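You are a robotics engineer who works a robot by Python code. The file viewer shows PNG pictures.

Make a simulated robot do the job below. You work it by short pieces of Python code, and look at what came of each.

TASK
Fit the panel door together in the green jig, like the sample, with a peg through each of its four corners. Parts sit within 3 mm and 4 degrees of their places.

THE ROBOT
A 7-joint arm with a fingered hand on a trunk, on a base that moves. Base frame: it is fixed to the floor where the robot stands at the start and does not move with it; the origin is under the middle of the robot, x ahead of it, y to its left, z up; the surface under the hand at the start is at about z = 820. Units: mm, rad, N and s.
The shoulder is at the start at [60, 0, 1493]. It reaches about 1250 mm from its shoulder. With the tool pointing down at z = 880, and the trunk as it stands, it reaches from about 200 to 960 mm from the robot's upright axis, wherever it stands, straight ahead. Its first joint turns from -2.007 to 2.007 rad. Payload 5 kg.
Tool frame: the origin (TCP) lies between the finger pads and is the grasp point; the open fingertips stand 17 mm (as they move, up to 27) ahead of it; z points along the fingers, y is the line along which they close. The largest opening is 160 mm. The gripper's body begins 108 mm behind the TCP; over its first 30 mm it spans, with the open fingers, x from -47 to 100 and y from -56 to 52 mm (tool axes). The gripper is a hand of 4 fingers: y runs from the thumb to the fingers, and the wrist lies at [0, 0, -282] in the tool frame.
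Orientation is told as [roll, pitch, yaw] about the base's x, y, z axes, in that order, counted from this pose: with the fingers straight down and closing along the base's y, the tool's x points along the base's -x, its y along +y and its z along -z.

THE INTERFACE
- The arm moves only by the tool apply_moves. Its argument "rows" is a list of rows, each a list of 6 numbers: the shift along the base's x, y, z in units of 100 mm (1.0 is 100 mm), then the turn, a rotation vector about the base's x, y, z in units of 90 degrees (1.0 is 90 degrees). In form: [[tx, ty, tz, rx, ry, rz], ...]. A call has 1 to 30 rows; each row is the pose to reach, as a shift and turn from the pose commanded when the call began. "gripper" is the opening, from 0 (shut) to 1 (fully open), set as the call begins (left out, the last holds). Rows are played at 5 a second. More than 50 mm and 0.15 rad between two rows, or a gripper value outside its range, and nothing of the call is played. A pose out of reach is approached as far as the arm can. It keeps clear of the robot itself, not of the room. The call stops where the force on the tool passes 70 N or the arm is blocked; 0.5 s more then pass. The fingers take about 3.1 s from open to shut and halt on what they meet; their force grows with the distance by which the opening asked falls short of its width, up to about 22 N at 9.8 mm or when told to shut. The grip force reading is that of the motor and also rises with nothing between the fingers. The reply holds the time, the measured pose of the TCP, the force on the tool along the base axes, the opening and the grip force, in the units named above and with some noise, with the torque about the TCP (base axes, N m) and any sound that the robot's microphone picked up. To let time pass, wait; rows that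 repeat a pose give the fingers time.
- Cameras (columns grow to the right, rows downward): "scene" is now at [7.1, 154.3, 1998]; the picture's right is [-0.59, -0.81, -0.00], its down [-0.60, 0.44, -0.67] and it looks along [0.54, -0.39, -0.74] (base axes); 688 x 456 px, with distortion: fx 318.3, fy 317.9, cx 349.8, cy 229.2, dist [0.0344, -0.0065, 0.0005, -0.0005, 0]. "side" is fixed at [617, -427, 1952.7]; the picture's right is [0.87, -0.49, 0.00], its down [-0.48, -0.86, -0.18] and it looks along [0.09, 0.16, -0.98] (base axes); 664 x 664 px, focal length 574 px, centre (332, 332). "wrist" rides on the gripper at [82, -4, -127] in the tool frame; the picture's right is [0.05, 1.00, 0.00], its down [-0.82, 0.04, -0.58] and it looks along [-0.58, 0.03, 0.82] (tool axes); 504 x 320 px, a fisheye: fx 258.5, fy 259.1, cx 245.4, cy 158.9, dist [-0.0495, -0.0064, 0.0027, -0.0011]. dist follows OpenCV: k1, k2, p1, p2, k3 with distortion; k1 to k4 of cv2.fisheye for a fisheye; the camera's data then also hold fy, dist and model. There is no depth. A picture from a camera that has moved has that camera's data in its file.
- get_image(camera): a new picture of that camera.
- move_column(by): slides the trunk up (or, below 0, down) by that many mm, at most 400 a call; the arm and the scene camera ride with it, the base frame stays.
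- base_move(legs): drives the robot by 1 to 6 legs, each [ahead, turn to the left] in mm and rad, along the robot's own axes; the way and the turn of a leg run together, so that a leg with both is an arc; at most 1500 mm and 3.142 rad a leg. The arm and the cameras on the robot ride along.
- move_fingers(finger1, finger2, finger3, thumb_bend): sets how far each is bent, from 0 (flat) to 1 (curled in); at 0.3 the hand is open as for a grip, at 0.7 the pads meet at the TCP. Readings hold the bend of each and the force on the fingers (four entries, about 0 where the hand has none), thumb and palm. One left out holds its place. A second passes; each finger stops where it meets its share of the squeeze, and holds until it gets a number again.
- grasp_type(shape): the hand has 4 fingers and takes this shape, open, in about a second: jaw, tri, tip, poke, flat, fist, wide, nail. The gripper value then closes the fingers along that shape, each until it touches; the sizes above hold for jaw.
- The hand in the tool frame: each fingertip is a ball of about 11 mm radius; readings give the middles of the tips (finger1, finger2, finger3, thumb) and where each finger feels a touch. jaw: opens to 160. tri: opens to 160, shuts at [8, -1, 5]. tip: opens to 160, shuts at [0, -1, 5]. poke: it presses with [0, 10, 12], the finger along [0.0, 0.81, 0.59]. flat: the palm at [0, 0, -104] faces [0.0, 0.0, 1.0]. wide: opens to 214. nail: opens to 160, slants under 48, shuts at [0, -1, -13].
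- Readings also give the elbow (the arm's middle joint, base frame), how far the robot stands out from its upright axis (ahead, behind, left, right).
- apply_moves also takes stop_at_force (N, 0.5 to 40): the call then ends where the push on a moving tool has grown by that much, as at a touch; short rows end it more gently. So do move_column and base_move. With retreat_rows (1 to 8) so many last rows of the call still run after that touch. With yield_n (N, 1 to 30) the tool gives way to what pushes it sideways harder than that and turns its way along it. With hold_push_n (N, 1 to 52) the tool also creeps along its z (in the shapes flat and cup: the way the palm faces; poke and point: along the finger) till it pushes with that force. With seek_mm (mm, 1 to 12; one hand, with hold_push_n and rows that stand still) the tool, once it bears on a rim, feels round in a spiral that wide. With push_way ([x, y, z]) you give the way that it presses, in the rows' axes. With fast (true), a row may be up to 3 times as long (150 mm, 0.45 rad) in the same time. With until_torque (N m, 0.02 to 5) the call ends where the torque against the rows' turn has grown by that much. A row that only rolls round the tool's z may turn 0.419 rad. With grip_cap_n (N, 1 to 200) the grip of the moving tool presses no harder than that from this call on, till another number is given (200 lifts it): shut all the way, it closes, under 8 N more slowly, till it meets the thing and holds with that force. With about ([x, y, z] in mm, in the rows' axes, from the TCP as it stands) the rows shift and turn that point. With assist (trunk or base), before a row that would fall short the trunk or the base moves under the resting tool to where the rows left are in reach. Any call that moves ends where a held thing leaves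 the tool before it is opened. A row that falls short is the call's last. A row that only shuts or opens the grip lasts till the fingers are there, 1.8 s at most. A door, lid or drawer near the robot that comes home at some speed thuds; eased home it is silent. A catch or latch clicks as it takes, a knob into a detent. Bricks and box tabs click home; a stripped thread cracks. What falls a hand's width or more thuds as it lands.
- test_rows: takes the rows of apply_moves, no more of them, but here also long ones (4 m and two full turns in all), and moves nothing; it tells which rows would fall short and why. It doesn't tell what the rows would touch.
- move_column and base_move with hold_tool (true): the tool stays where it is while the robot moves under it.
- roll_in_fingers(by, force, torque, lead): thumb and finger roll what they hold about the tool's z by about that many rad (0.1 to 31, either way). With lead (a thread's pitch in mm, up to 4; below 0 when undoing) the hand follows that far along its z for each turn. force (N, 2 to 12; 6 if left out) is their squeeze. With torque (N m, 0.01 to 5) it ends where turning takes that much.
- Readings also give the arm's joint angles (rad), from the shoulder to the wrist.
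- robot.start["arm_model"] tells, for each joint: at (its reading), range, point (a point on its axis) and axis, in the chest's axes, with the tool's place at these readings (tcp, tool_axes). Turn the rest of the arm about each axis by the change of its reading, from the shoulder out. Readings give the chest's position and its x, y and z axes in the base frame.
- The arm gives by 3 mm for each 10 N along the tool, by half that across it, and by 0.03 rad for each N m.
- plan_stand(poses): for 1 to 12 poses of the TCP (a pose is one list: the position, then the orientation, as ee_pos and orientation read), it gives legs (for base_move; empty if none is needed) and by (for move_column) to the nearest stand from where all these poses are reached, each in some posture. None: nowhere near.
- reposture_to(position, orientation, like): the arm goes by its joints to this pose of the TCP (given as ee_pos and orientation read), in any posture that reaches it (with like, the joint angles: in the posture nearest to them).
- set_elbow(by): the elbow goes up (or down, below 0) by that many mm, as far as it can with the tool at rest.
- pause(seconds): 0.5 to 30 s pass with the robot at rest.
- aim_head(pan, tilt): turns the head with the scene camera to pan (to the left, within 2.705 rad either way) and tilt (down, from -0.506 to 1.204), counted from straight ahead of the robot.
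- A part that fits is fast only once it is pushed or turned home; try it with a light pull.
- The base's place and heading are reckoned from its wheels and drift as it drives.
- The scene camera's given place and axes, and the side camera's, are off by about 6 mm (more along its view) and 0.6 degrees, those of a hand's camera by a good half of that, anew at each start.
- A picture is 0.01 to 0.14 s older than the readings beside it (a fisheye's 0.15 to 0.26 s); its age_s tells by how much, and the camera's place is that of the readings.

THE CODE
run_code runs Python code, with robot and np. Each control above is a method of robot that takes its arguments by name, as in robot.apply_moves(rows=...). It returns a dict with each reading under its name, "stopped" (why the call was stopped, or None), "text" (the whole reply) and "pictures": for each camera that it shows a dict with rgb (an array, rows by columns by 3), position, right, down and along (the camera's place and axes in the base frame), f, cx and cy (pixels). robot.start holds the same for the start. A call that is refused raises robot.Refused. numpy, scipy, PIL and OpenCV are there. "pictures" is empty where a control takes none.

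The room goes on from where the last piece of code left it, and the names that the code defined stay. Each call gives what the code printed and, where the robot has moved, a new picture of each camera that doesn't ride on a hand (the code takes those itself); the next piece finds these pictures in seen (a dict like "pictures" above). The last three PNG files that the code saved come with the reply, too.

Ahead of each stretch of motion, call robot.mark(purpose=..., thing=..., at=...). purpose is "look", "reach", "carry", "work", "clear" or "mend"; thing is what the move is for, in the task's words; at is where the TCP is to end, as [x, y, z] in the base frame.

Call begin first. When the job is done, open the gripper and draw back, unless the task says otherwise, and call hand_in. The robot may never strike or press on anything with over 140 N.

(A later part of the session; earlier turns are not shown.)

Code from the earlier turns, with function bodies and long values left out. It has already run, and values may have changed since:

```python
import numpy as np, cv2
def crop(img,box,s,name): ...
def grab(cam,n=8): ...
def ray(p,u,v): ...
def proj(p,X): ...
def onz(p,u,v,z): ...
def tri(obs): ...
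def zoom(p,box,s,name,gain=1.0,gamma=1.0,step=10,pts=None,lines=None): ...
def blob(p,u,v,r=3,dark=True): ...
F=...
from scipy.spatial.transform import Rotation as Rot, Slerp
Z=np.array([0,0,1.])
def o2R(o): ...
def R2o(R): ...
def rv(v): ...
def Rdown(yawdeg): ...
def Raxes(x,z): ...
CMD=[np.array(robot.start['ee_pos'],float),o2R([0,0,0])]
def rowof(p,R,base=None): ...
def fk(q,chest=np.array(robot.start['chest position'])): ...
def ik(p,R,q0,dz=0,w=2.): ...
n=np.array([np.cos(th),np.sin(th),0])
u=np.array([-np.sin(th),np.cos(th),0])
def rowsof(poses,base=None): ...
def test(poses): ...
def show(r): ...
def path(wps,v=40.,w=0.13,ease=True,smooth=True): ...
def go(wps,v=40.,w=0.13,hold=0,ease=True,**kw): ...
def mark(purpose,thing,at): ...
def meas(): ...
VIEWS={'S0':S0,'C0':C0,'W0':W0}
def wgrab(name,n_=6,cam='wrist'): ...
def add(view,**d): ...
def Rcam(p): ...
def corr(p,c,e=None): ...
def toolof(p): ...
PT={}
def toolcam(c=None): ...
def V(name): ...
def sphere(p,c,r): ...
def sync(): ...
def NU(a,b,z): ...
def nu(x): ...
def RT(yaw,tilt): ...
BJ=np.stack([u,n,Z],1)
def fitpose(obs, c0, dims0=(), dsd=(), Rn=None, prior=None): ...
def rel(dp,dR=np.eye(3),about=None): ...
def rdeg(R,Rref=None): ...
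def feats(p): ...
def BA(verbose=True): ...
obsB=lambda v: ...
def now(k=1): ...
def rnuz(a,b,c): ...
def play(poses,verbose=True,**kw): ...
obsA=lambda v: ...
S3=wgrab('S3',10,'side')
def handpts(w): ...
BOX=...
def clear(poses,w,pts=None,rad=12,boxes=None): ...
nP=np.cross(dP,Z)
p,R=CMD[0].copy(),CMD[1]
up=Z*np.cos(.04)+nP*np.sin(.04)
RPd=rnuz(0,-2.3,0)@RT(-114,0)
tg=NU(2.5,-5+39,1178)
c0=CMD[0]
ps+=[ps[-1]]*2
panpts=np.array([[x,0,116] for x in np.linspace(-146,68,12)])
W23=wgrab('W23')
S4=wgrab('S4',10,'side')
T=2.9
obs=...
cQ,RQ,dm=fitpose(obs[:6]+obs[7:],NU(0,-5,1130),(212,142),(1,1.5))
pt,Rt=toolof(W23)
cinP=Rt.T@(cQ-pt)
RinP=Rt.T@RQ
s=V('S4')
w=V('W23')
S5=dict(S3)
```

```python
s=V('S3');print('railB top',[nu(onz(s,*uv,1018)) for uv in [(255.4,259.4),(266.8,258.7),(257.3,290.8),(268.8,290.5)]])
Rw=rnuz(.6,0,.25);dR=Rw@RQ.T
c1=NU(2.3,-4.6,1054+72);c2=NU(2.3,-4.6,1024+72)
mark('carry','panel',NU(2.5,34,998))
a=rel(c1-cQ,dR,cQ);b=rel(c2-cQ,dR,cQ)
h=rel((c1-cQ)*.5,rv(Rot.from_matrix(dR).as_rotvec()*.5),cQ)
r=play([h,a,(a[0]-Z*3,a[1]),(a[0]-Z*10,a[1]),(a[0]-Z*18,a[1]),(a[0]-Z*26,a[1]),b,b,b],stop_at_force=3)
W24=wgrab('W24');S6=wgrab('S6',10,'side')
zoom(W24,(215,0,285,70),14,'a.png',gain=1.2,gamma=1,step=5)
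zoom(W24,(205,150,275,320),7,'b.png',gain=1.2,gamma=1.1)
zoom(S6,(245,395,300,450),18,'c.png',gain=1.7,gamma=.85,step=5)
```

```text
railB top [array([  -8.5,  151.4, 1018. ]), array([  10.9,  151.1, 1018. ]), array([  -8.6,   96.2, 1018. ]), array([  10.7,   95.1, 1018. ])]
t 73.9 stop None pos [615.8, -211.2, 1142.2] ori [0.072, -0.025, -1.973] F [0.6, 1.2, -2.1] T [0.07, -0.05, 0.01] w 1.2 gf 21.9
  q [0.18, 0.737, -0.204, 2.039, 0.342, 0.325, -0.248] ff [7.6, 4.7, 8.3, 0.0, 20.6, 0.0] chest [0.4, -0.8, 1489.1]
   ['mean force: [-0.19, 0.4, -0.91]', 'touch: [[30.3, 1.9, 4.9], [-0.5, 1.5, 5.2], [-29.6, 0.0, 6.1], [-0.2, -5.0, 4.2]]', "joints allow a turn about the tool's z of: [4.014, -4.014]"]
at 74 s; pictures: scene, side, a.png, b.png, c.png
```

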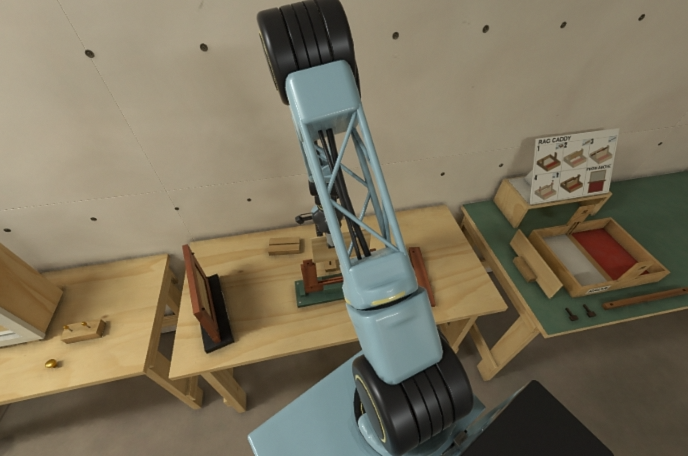

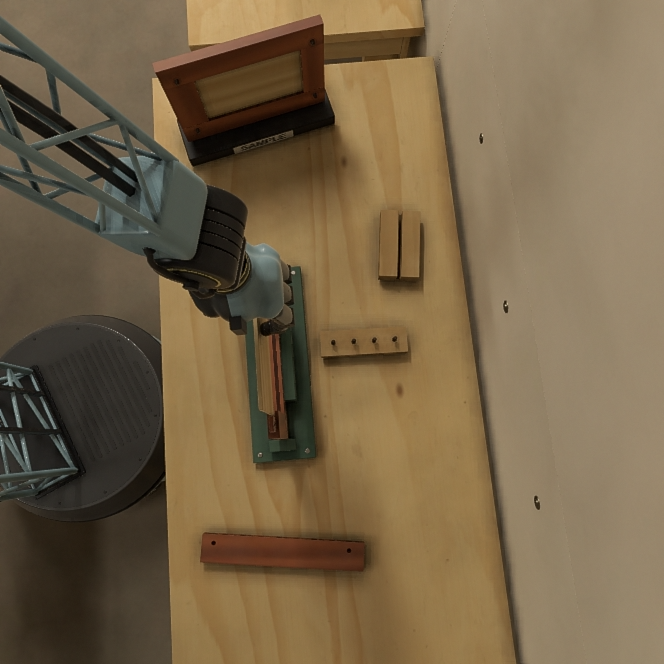

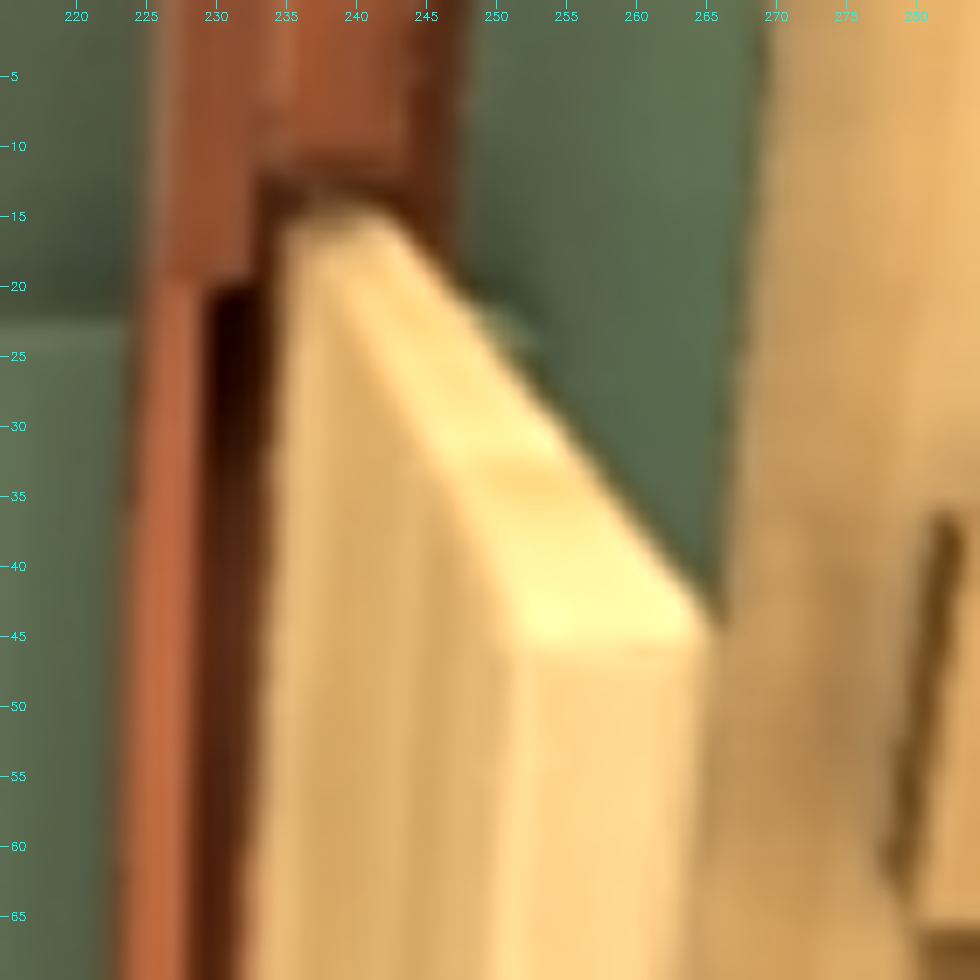

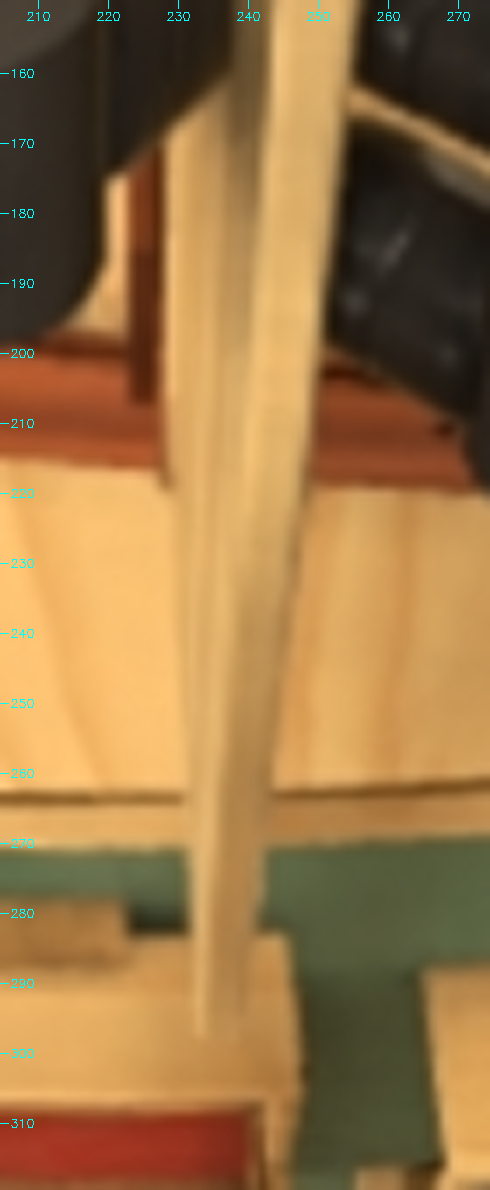

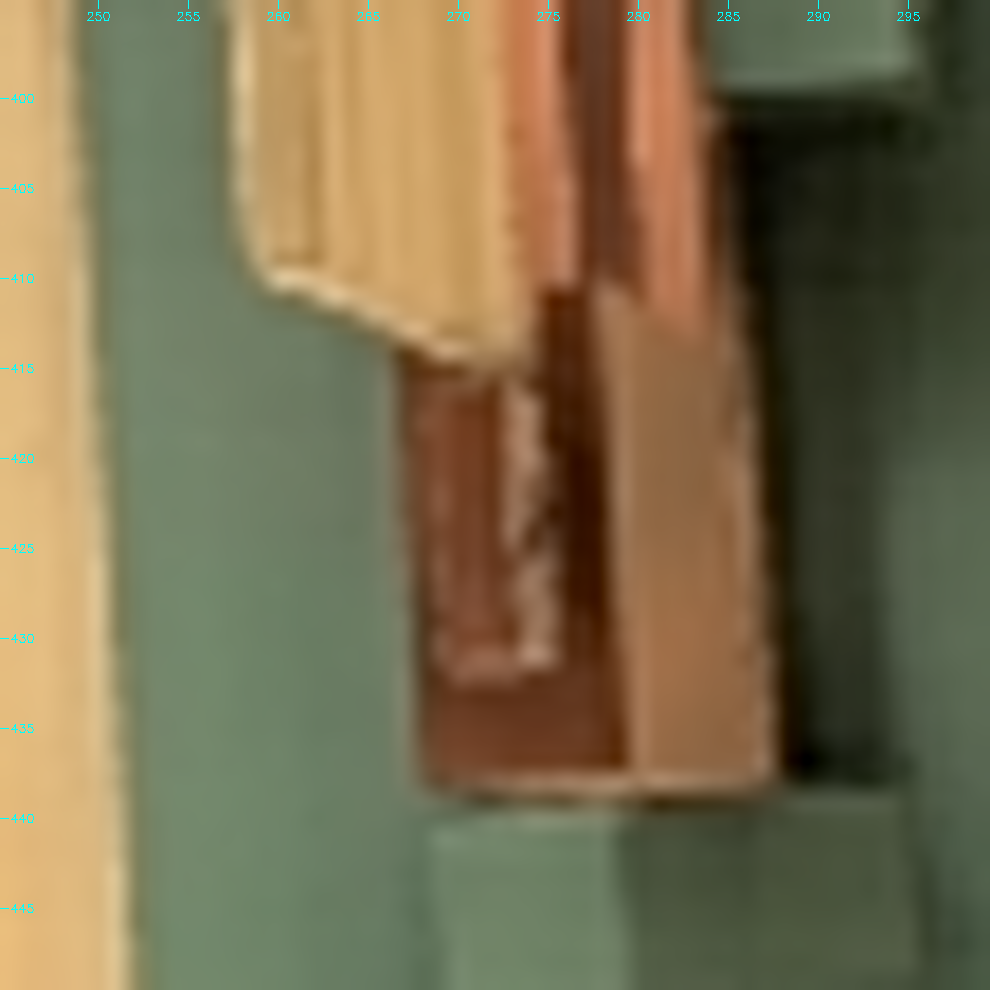

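```python
pt,Rt=now();cQ2=pt+Rt@cinP;print(nu(cQ2),rdeg(Rt@RinP,np.eye(3)))
a=rel(-n*.1,rnuz(0,0,.52),cQ2)
mark('work','panel',NU(2.5,34,998))
r=play([a,a]+[(a[0]-Z*d,a[1]) for d in (2,4,6,8,10,12,15,18)],stop_at_force=2.5)
W25=wgrab('W25');S7=wgrab('S7',10,'side')
zoom(W25,(215,0,285,70),14,'a.png',gain=1.2,gamma=1,step=5)
zoom(W25,(205,150,275,320),7,'b.png',gain=1.2,gamma=1.1)
zoom(S7,(245,395,300,450),18,'c.png',gain=1.7,gamma=.85,step=5)
pt,Rt=now();cQ2=pt+Rt@cinP;print(nu(cQ2),rdeg(Rt@RinP,np.eye(3)))
```

```text
[   2.3   -4.  1096.9] [0.54, -0.09, 0.37]
t 76.3 stop None pos [613.9, -210.5, 1123.8] ori [0.071, -0.03, -1.965] F [0.2, 1.0, -1.2] T [0.04, -0.04, -0.02] w 1.2 gf 21.5
  q [0.185, 0.768, -0.194, 2.035, 0.34, 0.297, -0.253] ff [7.6, 4.8, 8.7, 0.0, 20.9, 0.0] chest [0.5, -0.8, 1489.1]
   ['touch: [[30.1, 0.5, 5.0], [-0.4, 0.4, 5.1], [-30.0, -0.3, 5.3], [-0.1, -4.2, 4.8]]', "joints allow a turn about the tool's z of: [4.014, -4.014]"]
[   0.9   -5.6 1078.9] [0.04, 0.12, 0.83]
at 76 s; pictures: scene, side, a.png, b.png, c.png
```

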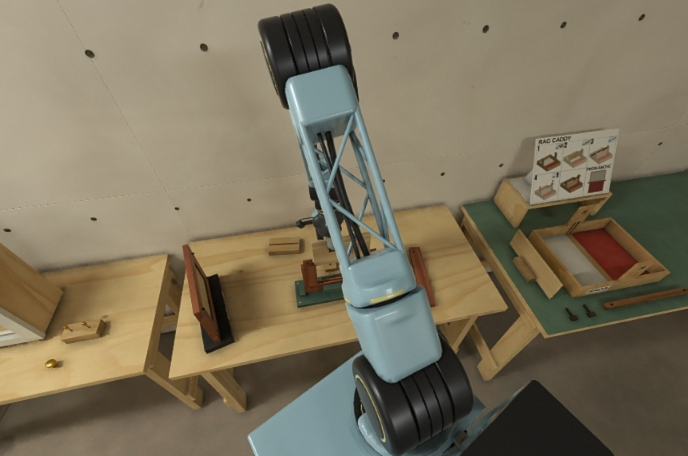

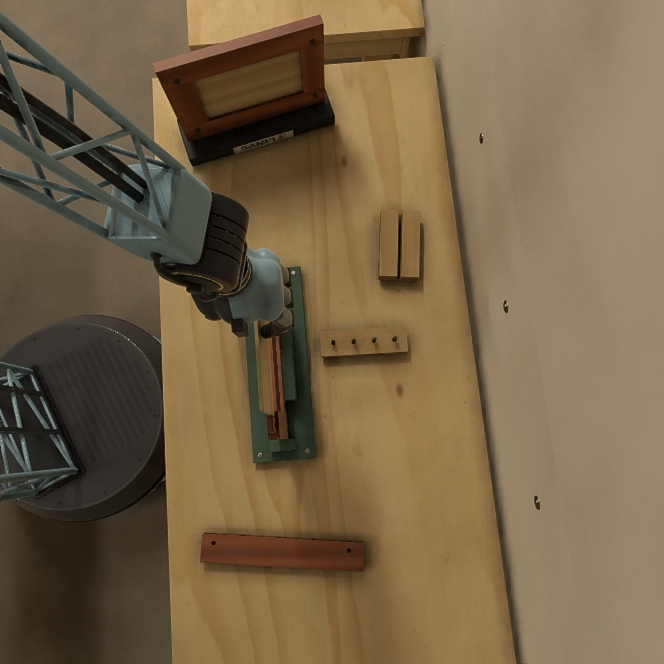

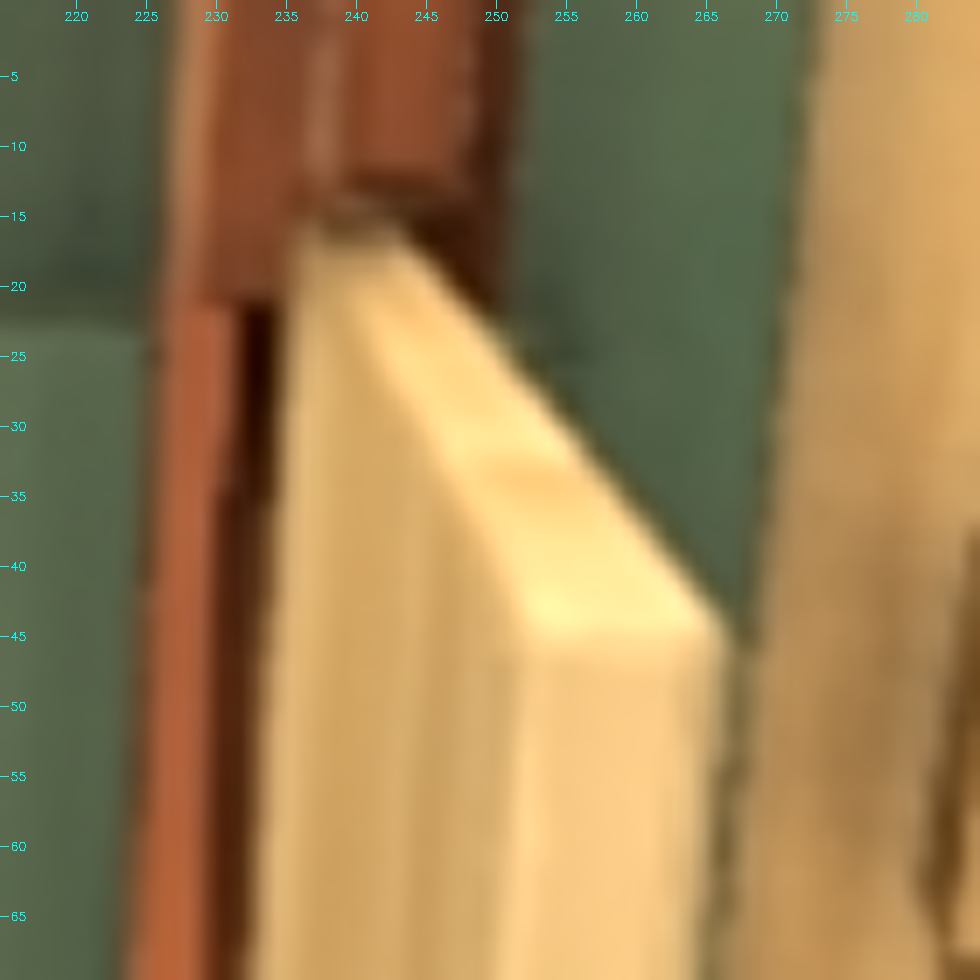

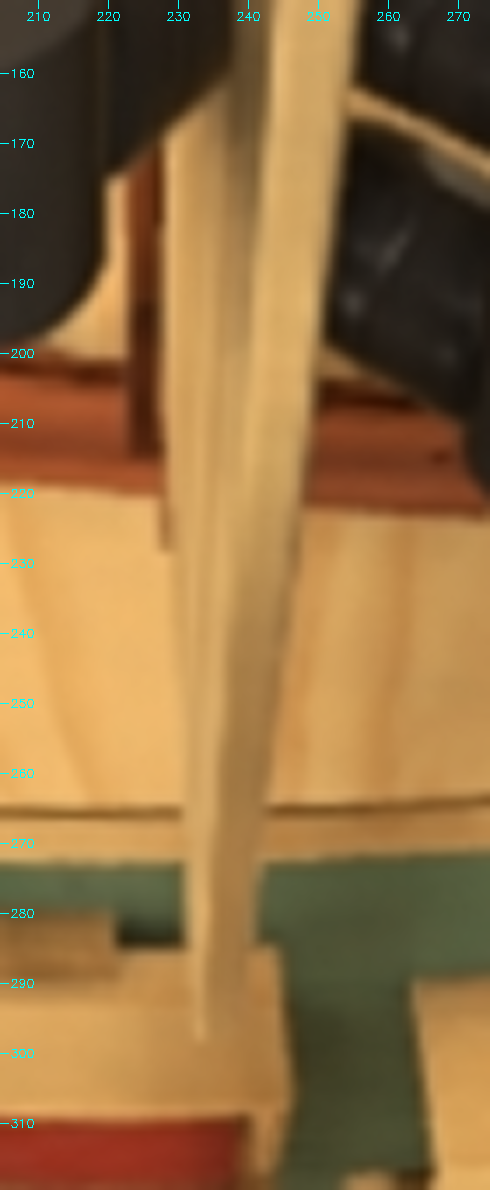

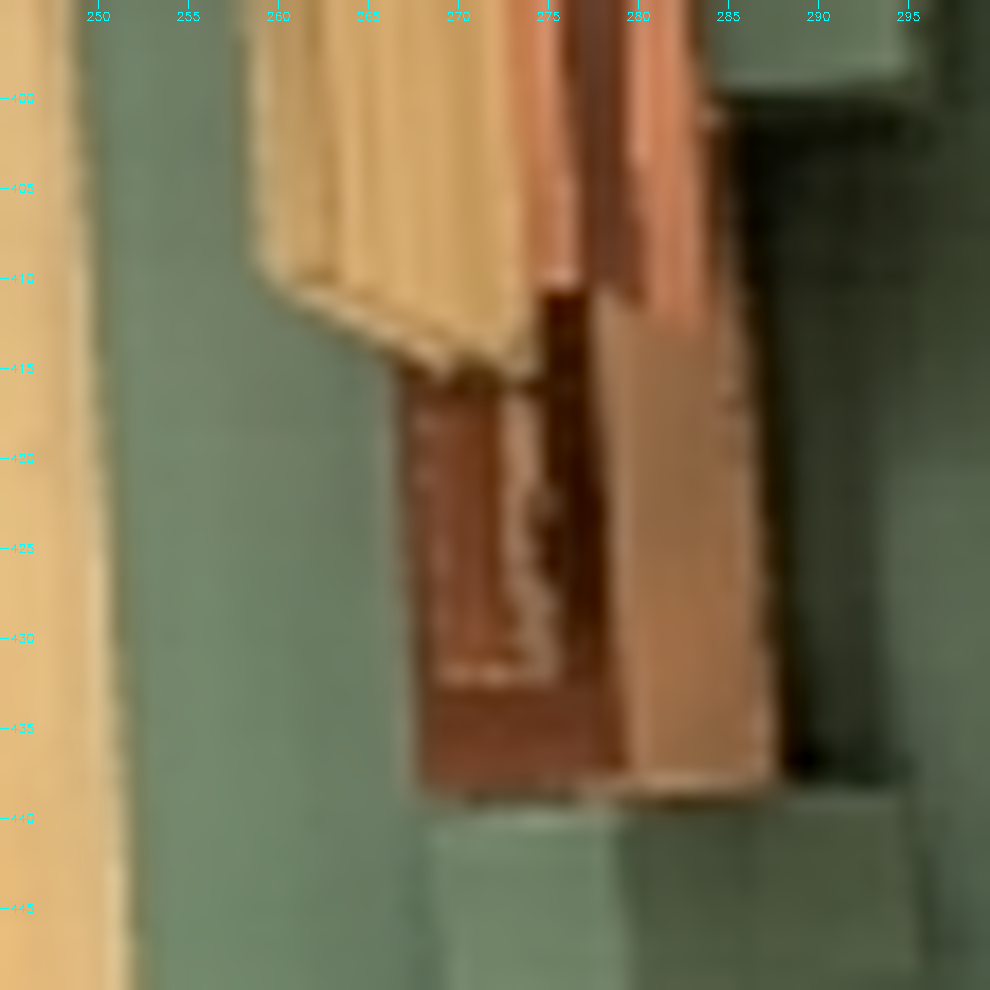

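```python
p,R=CMD[0].copy()+u*.9+n*.5,CMD[1]
ds=[5,15,30,45,60,75,90,105,113,117,120,123,126,129,132,135]
r=play([(p-Z*d,R) for d in ds],stop_at_force=4)
W26=wgrab('W26');S8=wgrab('S8',10,'side')
zoom(W26,(150,0,340,320),4,'a.png',step=20,gain=1.1,gamma=1)
pt,Rt=now();cQ2=pt+Rt@cinP;print(nu(cQ2),rdeg(Rt@RinP,np.eye(3)))
```

```text
t 82.7 stop stopped in row 15: the force on the tool changed by as much as was asked; the commanded pose now lies on the row's line, as far along as the tool got pos [614.5, -208.5, 996.8] ori [0.07, -0.029, -1.964] F [-0.8, -0.6, 1.3] T [0.1, -0.05, 0.0] w 0.9 gf 22.1
  q [0.265, 1.005, -0.094, 1.95, 0.354, 0.129, -0.271] ff [8.2, 4.7, 8.5, 0.1, 21.5, 0.0] chest [0.3, -0.8, 1489.1]
   ['touch: [[29.6, 0.7, 5.5], [-0.1, 1.5, 5.8], [-30.2, -0.1, 5.4], [0.2, -4.9, 4.7]]', "joints allow a turn about the tool's z of: [4.014, -4.189]", "stopped in row 15: the force on the tool changed by as much as was asked; the commanded pose now lies on the row's line, as far along as the tool got"]
[  3.   -3.9 952.5] [0.13, -0.05, 0.86]
at 83 s; pictures: scene, side, a.png
```

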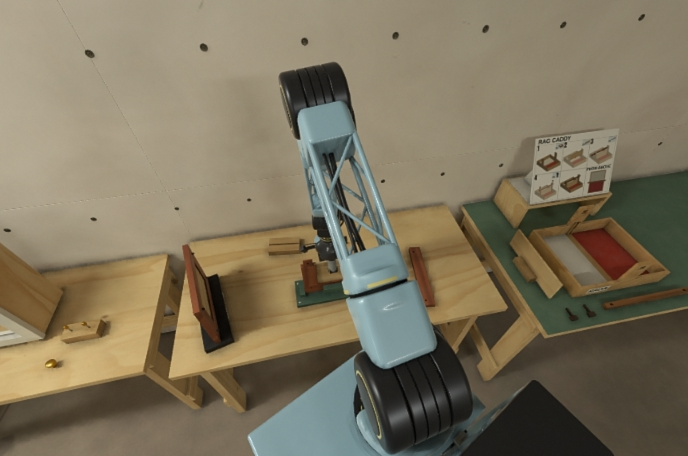

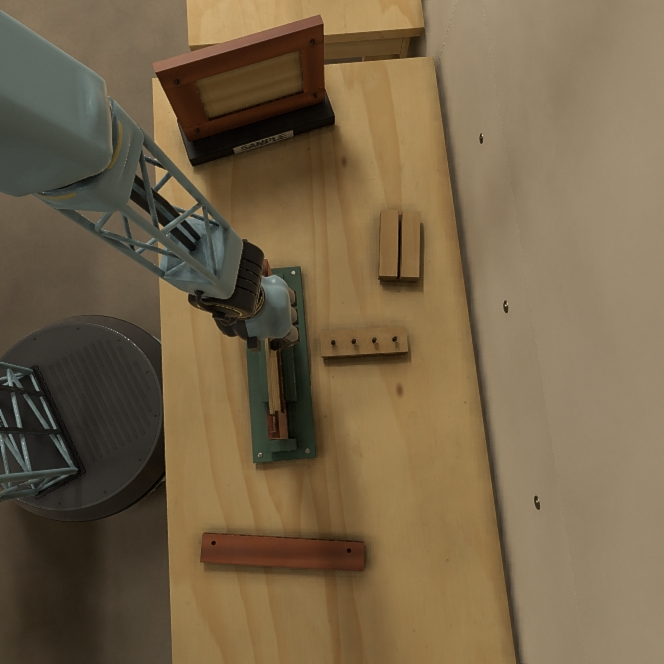

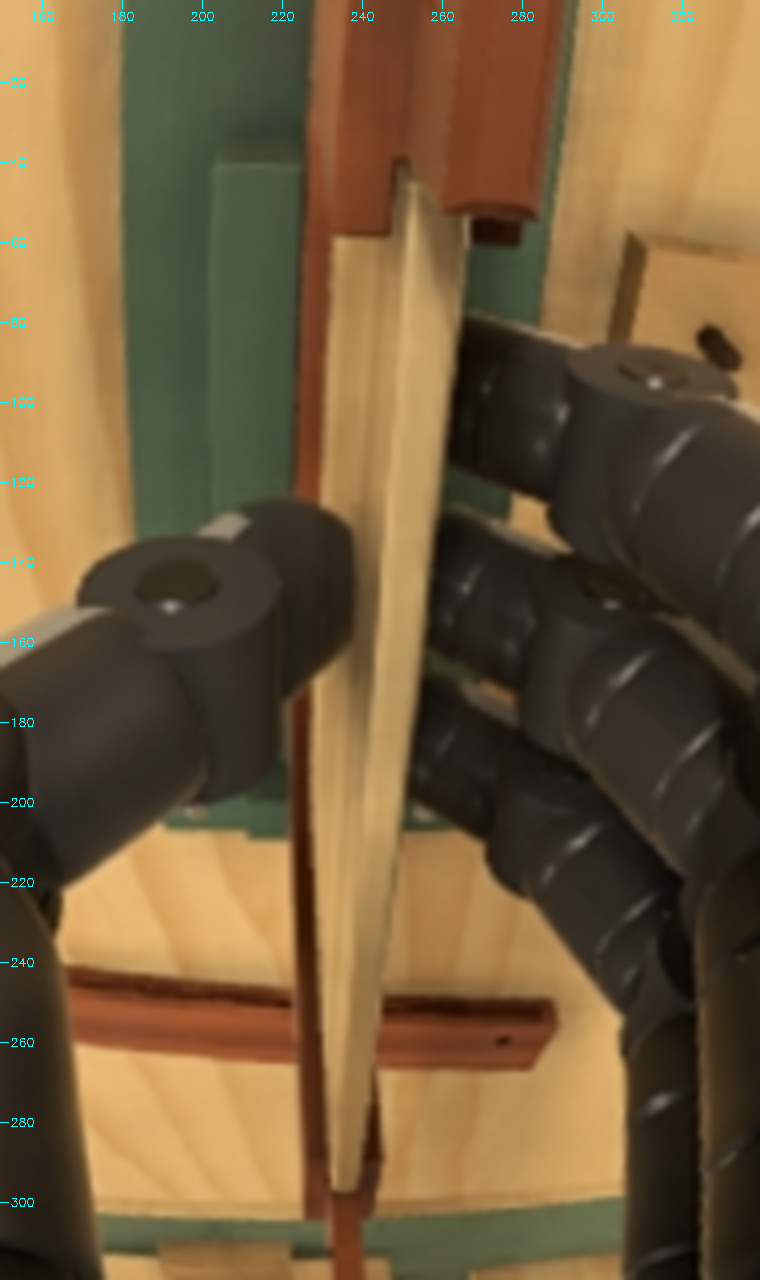

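```python
c0=V('C0')
for nm,uv in dict(tr=(446,204),tf=(507,310),g1=(460,204),g2=(541,337),wood=(535,262),wood2=(551,299),wood3=(512,245),board=(500,200)).items(): print(nm,nu(onz(c0,*uv,820)))
s0=V('S0');T1=onz(s0,*F['T1']['S'],840);T2=onz(s0,*F['T2']['S'],840);print(nu(T1),nu(T2),nu(PT['T1']),nu(PT['T2']))
print([nu(onz(s0,*uv,840)) for uv in [(202,533.3),(363.8,541.8),(199.8,561.3),(363.3,570.8)]])
eL=(PT['T2']-PT['T1']);eL[2]=0;eL/=np.linalg.norm(eL);eM=np.cross(Z,eL);cT=(PT['T1']+PT['T2'])/2+eL*2.7-eM*10;print(nu(cT),np.degrees(np.arctan2(eL[1],eL[0])))
RT1=Raxes(eL,-Z)
def hdir(a): return n*np.cos(np.radians(a))+u*np.sin(np.radians(a))
def RHh(a,tilt=90): return rv(Z*np.radians(a))@RT(-204,tilt)
SP=NU(30,-410,970)
for h1 in (-45,-35):
    print(h1)
    test([(NU(3,30,1090),RT(-118,0)),(NU(-10,-250,1090),RT(-180,0)),(cT+Z*80,RT1),(cT,RT1),(cT+Z*100,RT1),(SP+Z*20,RHh((h1-8)/2,45)),(SP+Z*20,RHh(h1)),(SP,RHh(h1)),(SP-hdir(h1)*60,RHh(h1)),(SP-hdir(h1+45)*100,RHh(h1+45)),(SP-hdir(h1+90)*80,RHh(h1+90)),(SP,RHh(h1+90)),(SP+Z*100,RHh(h1+90)),(NU(0,-300,1150),RHh(h1+90,45)),(NU(0,-100,1150),RT(-114,0)),(NU(0,0,1060),RT(-114,0))])
    for p,R,qq in [(SP,RHh(h1),[1,1.6,0,1.8,0,-1.8,1.5]),(SP,RHh(h1+90),[1.3,1.6,0,1.2,-1.2,-1.5,1.5])]:
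        q,e=ik(p,R,np.array(qq,float));P=fk(q)[2];print(np.round(q,2).tolist(),round(e,2),'elbow',nu(P[3]),'wrist',nu(P[5]))
```

```text
tr [ 396.2 -652.8  820. ]
tf [-235.5 -644.5  820. ]
g1 [ 381.5 -726.6  820. ]
g2 [-362.7 -711.5  820. ]
wood [ -41.6 -896.5  820. ]
wood2 [-224.7 -850.1  820. ]
wood3 [  69.4 -847.8  820. ]
board [ 368.3 -952.9  820. ]
[-138.5 -327.1  840. ] [ 109.6 -361.6  840. ] [-138.5 -327.3  839.8] [ 109.2 -362.   839.6]
[array([-158.2, -309.2,  840. ]), array([ 139.1, -349.4,  840. ]), array([-164.3, -357.9,  840. ]), array([ 133.4, -399.7,  840. ])]
[ -13.3 -355.   839.7] -31.965466033328816
-45
every row is in reach
[1.03, 1.61, 0.13, 1.69, 0.17, -1.75, 1.47] 0.0 elbow [-178.1 -279.  1427.6] wrist [-169.2 -210.8  969.9]
[1.3, 1.77, -0.19, 0.88, -1.53, -1.76, 2.06] 0.03 elbow [-286.6 -372.2 1349.8] wrist [-169.2 -609.2  970. ]
-35
would fall short: row 11, 12 (row 11: the arm is stretched; short by 6.0 mm and 0.07 rad; another posture of the arm reaches the last pose; with assist the robot looks for a place from which the rows are in reach)
[1.02, 1.61, 0.03, 1.71, 0.0, -1.74, 1.54] 0.0 elbow [-178.3 -280.1 1431.1] wrist [-200.8 -248.4  969.9]
[1.29, 1.89, -0.25, 0.57, -1.57, -1.87, 2.22] 0.07 elbow [-299.8 -357.7 1295.3] wrist [-131.6 -640.7  970. ]
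at 83 s; pictures: scene, side
```

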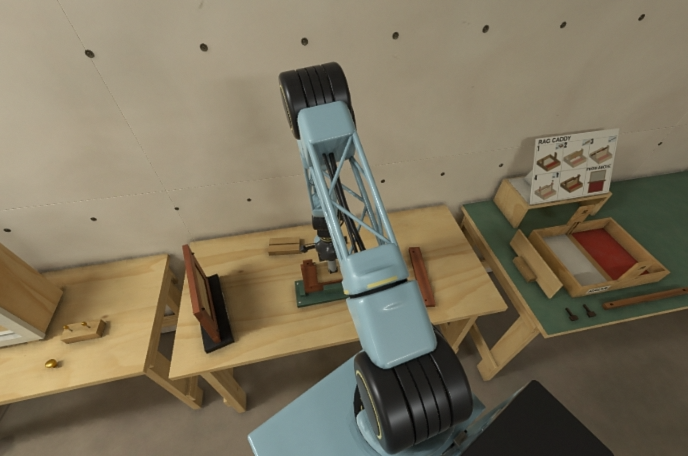

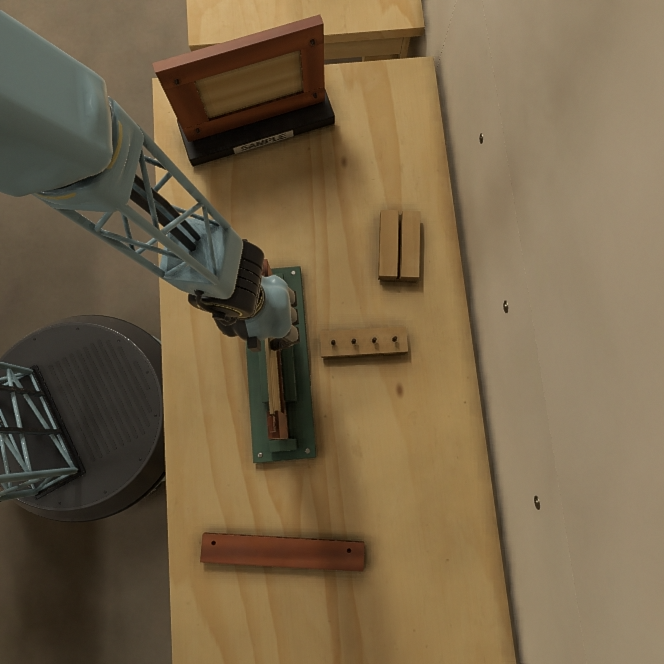

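```python
CMD[0],CMD[1]=now();p,R=CMD[0].copy(),CMD[1]
BOX['panel']=((-2,6),(-112,104),(880,1025))
gT=cT.copy();gT[2]=838.5;gT+=RT1[:,1]*1.5
wps=[(p+Z*60,R),(NU(0,-30,1095),RT(-130,0)),(NU(-5,-230,1085),RT(-178,0)),(gT+Z*130,RT(-206,0)),(gT+Z*50,RT1)]
ps=path(wps,v=38);clear(ps[2:],66,boxes={k:BOX[k] for k in ['railA','railB','table']})
mark('clear','panel',p+Z*60)
r=play([(p,R)]*2,gripper=0.42,verbose=False)
mark('reach','top stile',gT)
r=play(ps+[ps[-1]]*2)
W27=wgrab('W27');zoom(W27,(0,0,504,320),3,'a.png',step=20,gain=1.1,gamma=1)
S9=wgrab('S9',12,'side');C2=wgrab('C2',8,'scene')
```

```text
{'railA': (26.6, 4), 'railB': (55.8, 0), 'table': (50.5, 16)}
t 89.2 stop None pos [439.1, -563.7, 888.5] ori [-0.003, 0.006, 2.583] F [0.0, 0.0, 0.7] T [-0.02, -0.01, 0.04] w 67.5 gf 0.1
  q [0.721, 1.321, -0.353, 1.541, 0.899, 0.449, 0.471] ff [0.1, 0.0, 0.0, 0.0, 0.0, 0.1] chest [-1.5, 0.5, 1488.5]
   ['mean force: [-0.08, -0.1, -0.78]', "joints allow a turn about the tool's z of: [2.618, -5.061]"]
at 89 s; pictures: scene, side, a.png
```

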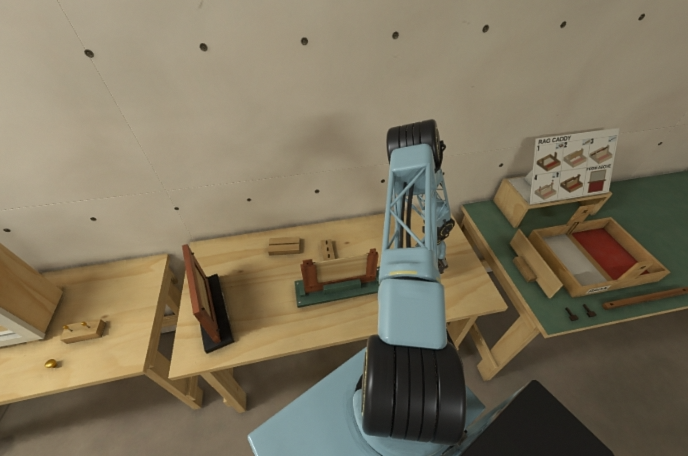

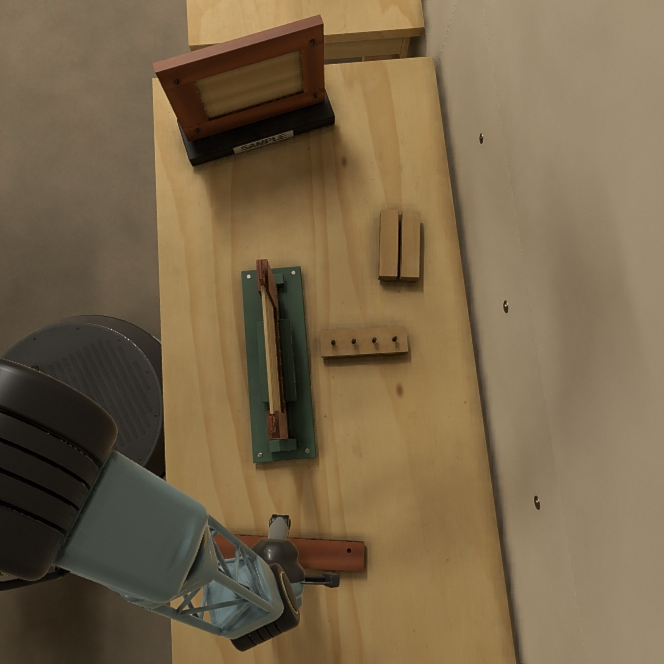

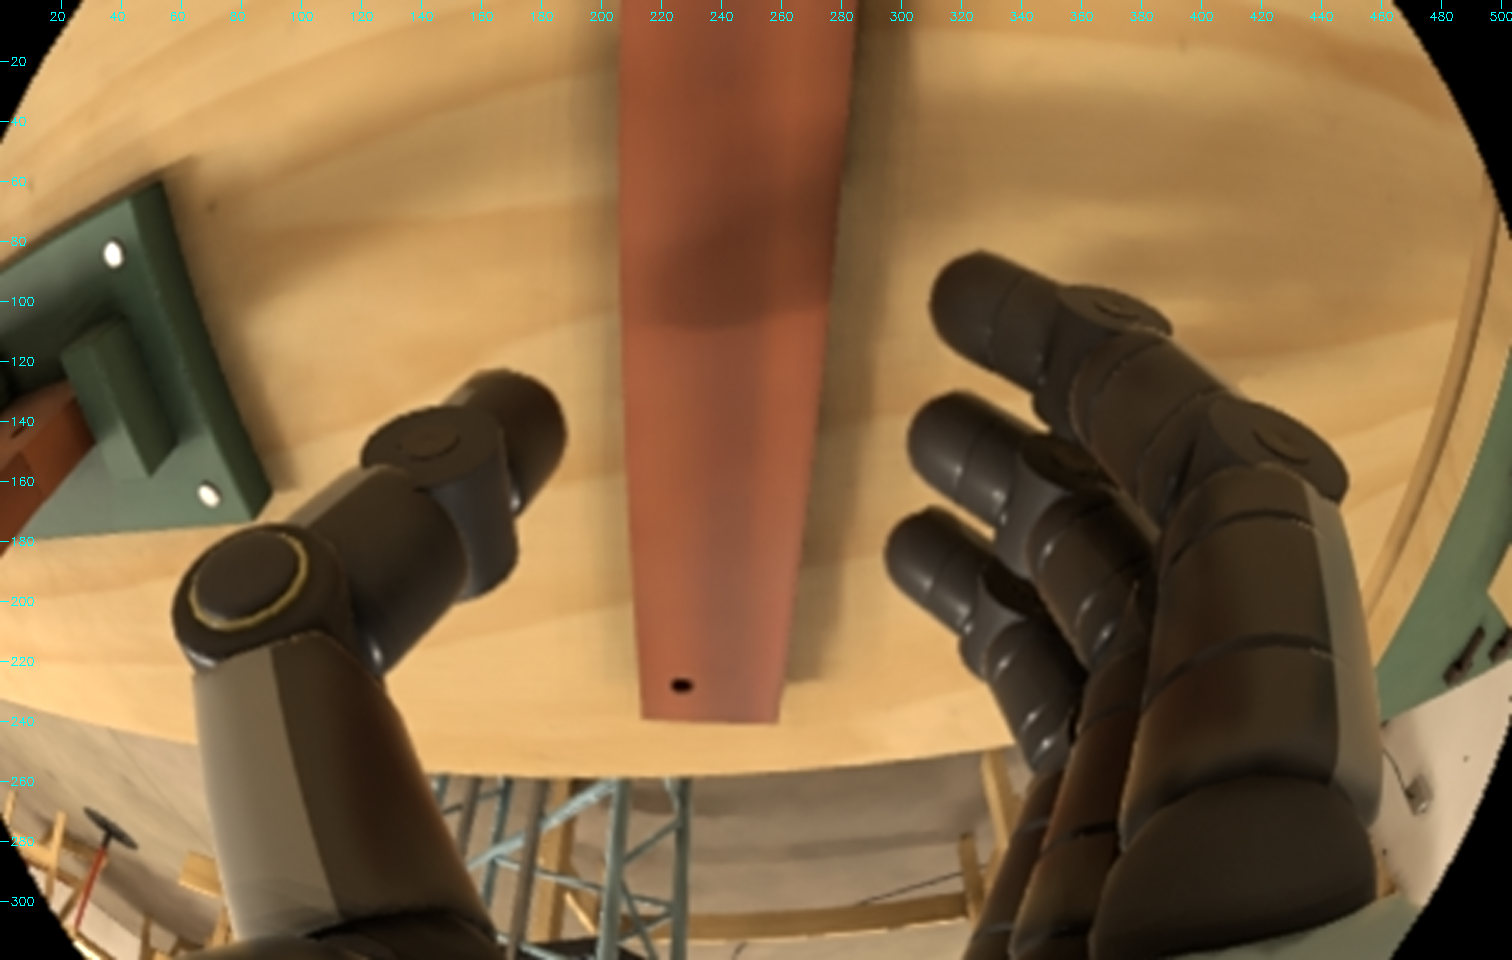

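```python
add('W27',T1=blob(W27,226.7,227.8,6),s3=blob(W27,69.3,164.5,6,False),s4=blob(W27,37.5,84.3,6,False))
BA(False)
w=V('W27');E=np.array([onz(w,*uv,840) for uv in [(206.7,5),(285.3,5),(213.3,239),(259.3,240.3)]]);print(np.array([nu(e) for e in E]))
d=E[:2].mean(0)-E[2:].mean(0);eL=d/np.linalg.norm(d);eM=np.cross(Z,eL);cT=E[2:].mean(0)+eL*150;print(nu(cT),np.degrees(np.arctan2(eL[1],eL[0])),np.linalg.norm(E[0]-E[1]),np.linalg.norm(E[2]-E[3]))
cT=(cT+(PT['T1']+PT['T2'])/2+eL*2.7-eM*10)/2;print(nu(cT))
RT1=Raxes(eL,-Z);gT=cT.copy();gT[2]=838.4;gT+=RT1[:,1]*2
pt,Rt=now();e_=CMD[0]-pt;eR=CMD[1]@Rt.T;print(e_)
r=go([(gT+e_+Z*8,eR@RT1)],v=20,verbose=False)
pt,Rt=now();e_=CMD[0]-pt;print(e_)
r=go([(gT+e_,eR@RT1)],v=4,hold=1);print(now()[0]-gT)
```

```text
[[  68.5 -341.1  840. ]
 [  63.9 -390.9  840. ]
 [-155.2 -309.8  840. ]
 [-161.7 -359.5  840. ]]
[  -9.9 -355.4  840. ] -31.943387742133492 50.05440670042785 50.11432002383705
[ -11.6 -355.1  839.7]
[0.8 1.6 1.3]
[ 0.1 -0.1  1. ]
t 91.8 stop None pos [440.2, -563.1, 838.9] ori [0.005, -0.004, 2.586] F [-0.5, 0.3, 0.5] T [-0.01, -0.02, 0.01] w 67.5 gf 0.1
  q [0.724, 1.412, -0.347, 1.461, 0.901, 0.435, 0.496] ff [0.0, 0.0, 0.1, 0.1, 0.1, 0.0] chest [-1.4, 0.4, 1488.5]
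   ["joints allow a turn about the tool's z of: [2.618, -4.887]"]
[-0.7  0.5  1.2]
at 92 s; pictures: scene, side
```

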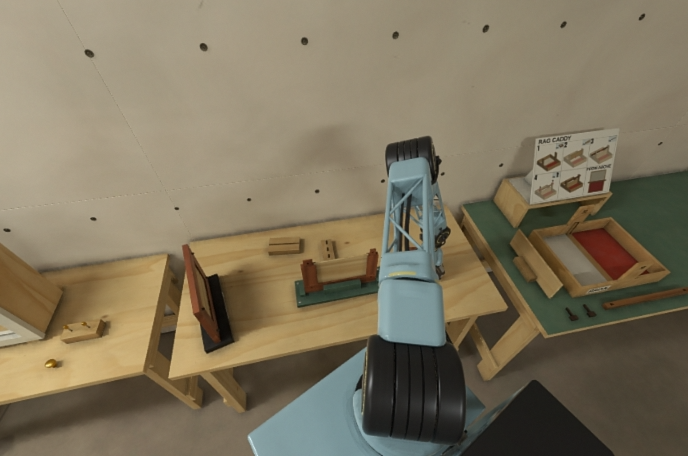

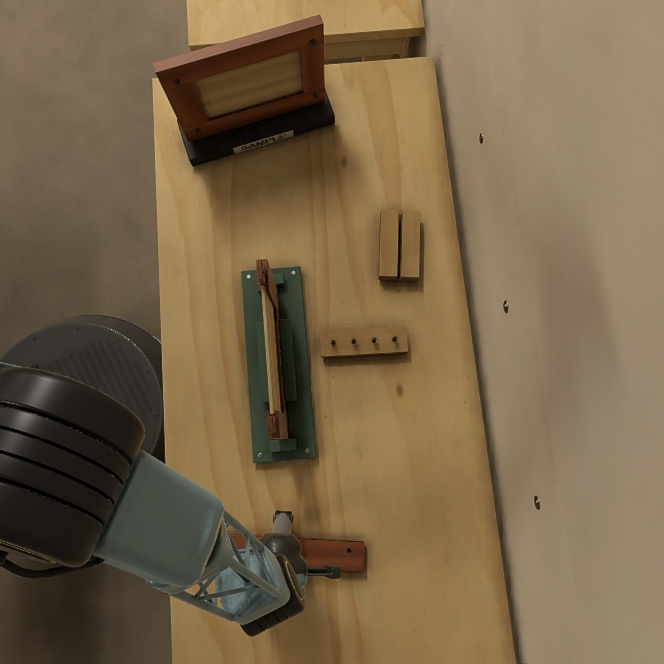

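```python
r=play([(CMD[0]-Z*1.5,CMD[1])]*8,gripper=0.0);print(r['fingertips'])
W28=wgrab('W28');ptT,RtT=now();print(nu(ptT),rdeg(RtT,RT1))
if r['finger forces'][4]>15:
    mark('carry','top stile',NU(10,-390,970))
    p,R=CMD[0].copy(),CMD[1]
    r=play([(p+Z*d,R) for d in (4,12,24,36,40,40)])
W29=wgrab('W29')
zoom(W28,(160,0,330,290),4,'a.png',step=20,gain=1.3,gamma=.9);zoom(W29,(160,0,330,290),4,'b.png',step=20,gain=1.3,gamma=.9)
```

```text
t 93.9 stop None pos [439.7, -563.7, 838.9] ori [0.005, -0.004, 2.586] F [-0.5, 0.3, 0.7] T [0.01, 0.04, -0.01] w 44.6 gf 22.0
  q [0.724, 1.414, -0.347, 1.459, 0.899, 0.435, 0.496] ff [6.6, 8.2, 8.2, 0.1, 22.1, 0.0] chest [-1.4, 0.5, 1488.5]
   ['mean force: [0.12, -0.19, 1.8]', 'touch: [[30.1, 20.8, 6.3], [0.0, 21.9, 6.4], [-30.7, 21.7, 7.9], [-0.7, -28.8, 5.0]]', "joints allow a turn about the tool's z of: [2.618, -4.887]"]
[[30.2, 29.1, 6.2], [0.3, 29.4, 5.9], [-30.1, 28.9, 5.6], [-0.6, -38.1, 3.2]]
[ -11.5 -357.5  838.4] [-0.38, 0.34, 0.07]
t 95.3 stop None pos [442.3, -564.0, 877.2] ori [0.005, -0.004, 2.586] F [-0.7, 0.9, -2.3] T [-0.04, -0.01, 0.01] w 44.6 gf 22.3
  q [0.712, 1.342, -0.358, 1.522, 0.887, 0.447, 0.494] ff [6.8, 7.4, 7.2, 0.1, 21.2, 0.0] chest [-1.4, 0.4, 1488.5]
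   ['touch: [[29.4, 21.4, 6.1], [0.4, 21.0, 6.6], [-30.1, 20.7, 7.0], [0.4, -28.6, 3.8]]', "joints allow a turn about the tool's z of: [2.618, -5.061]"]
at 95 s; pictures: scene, side, a.png, b.png
```

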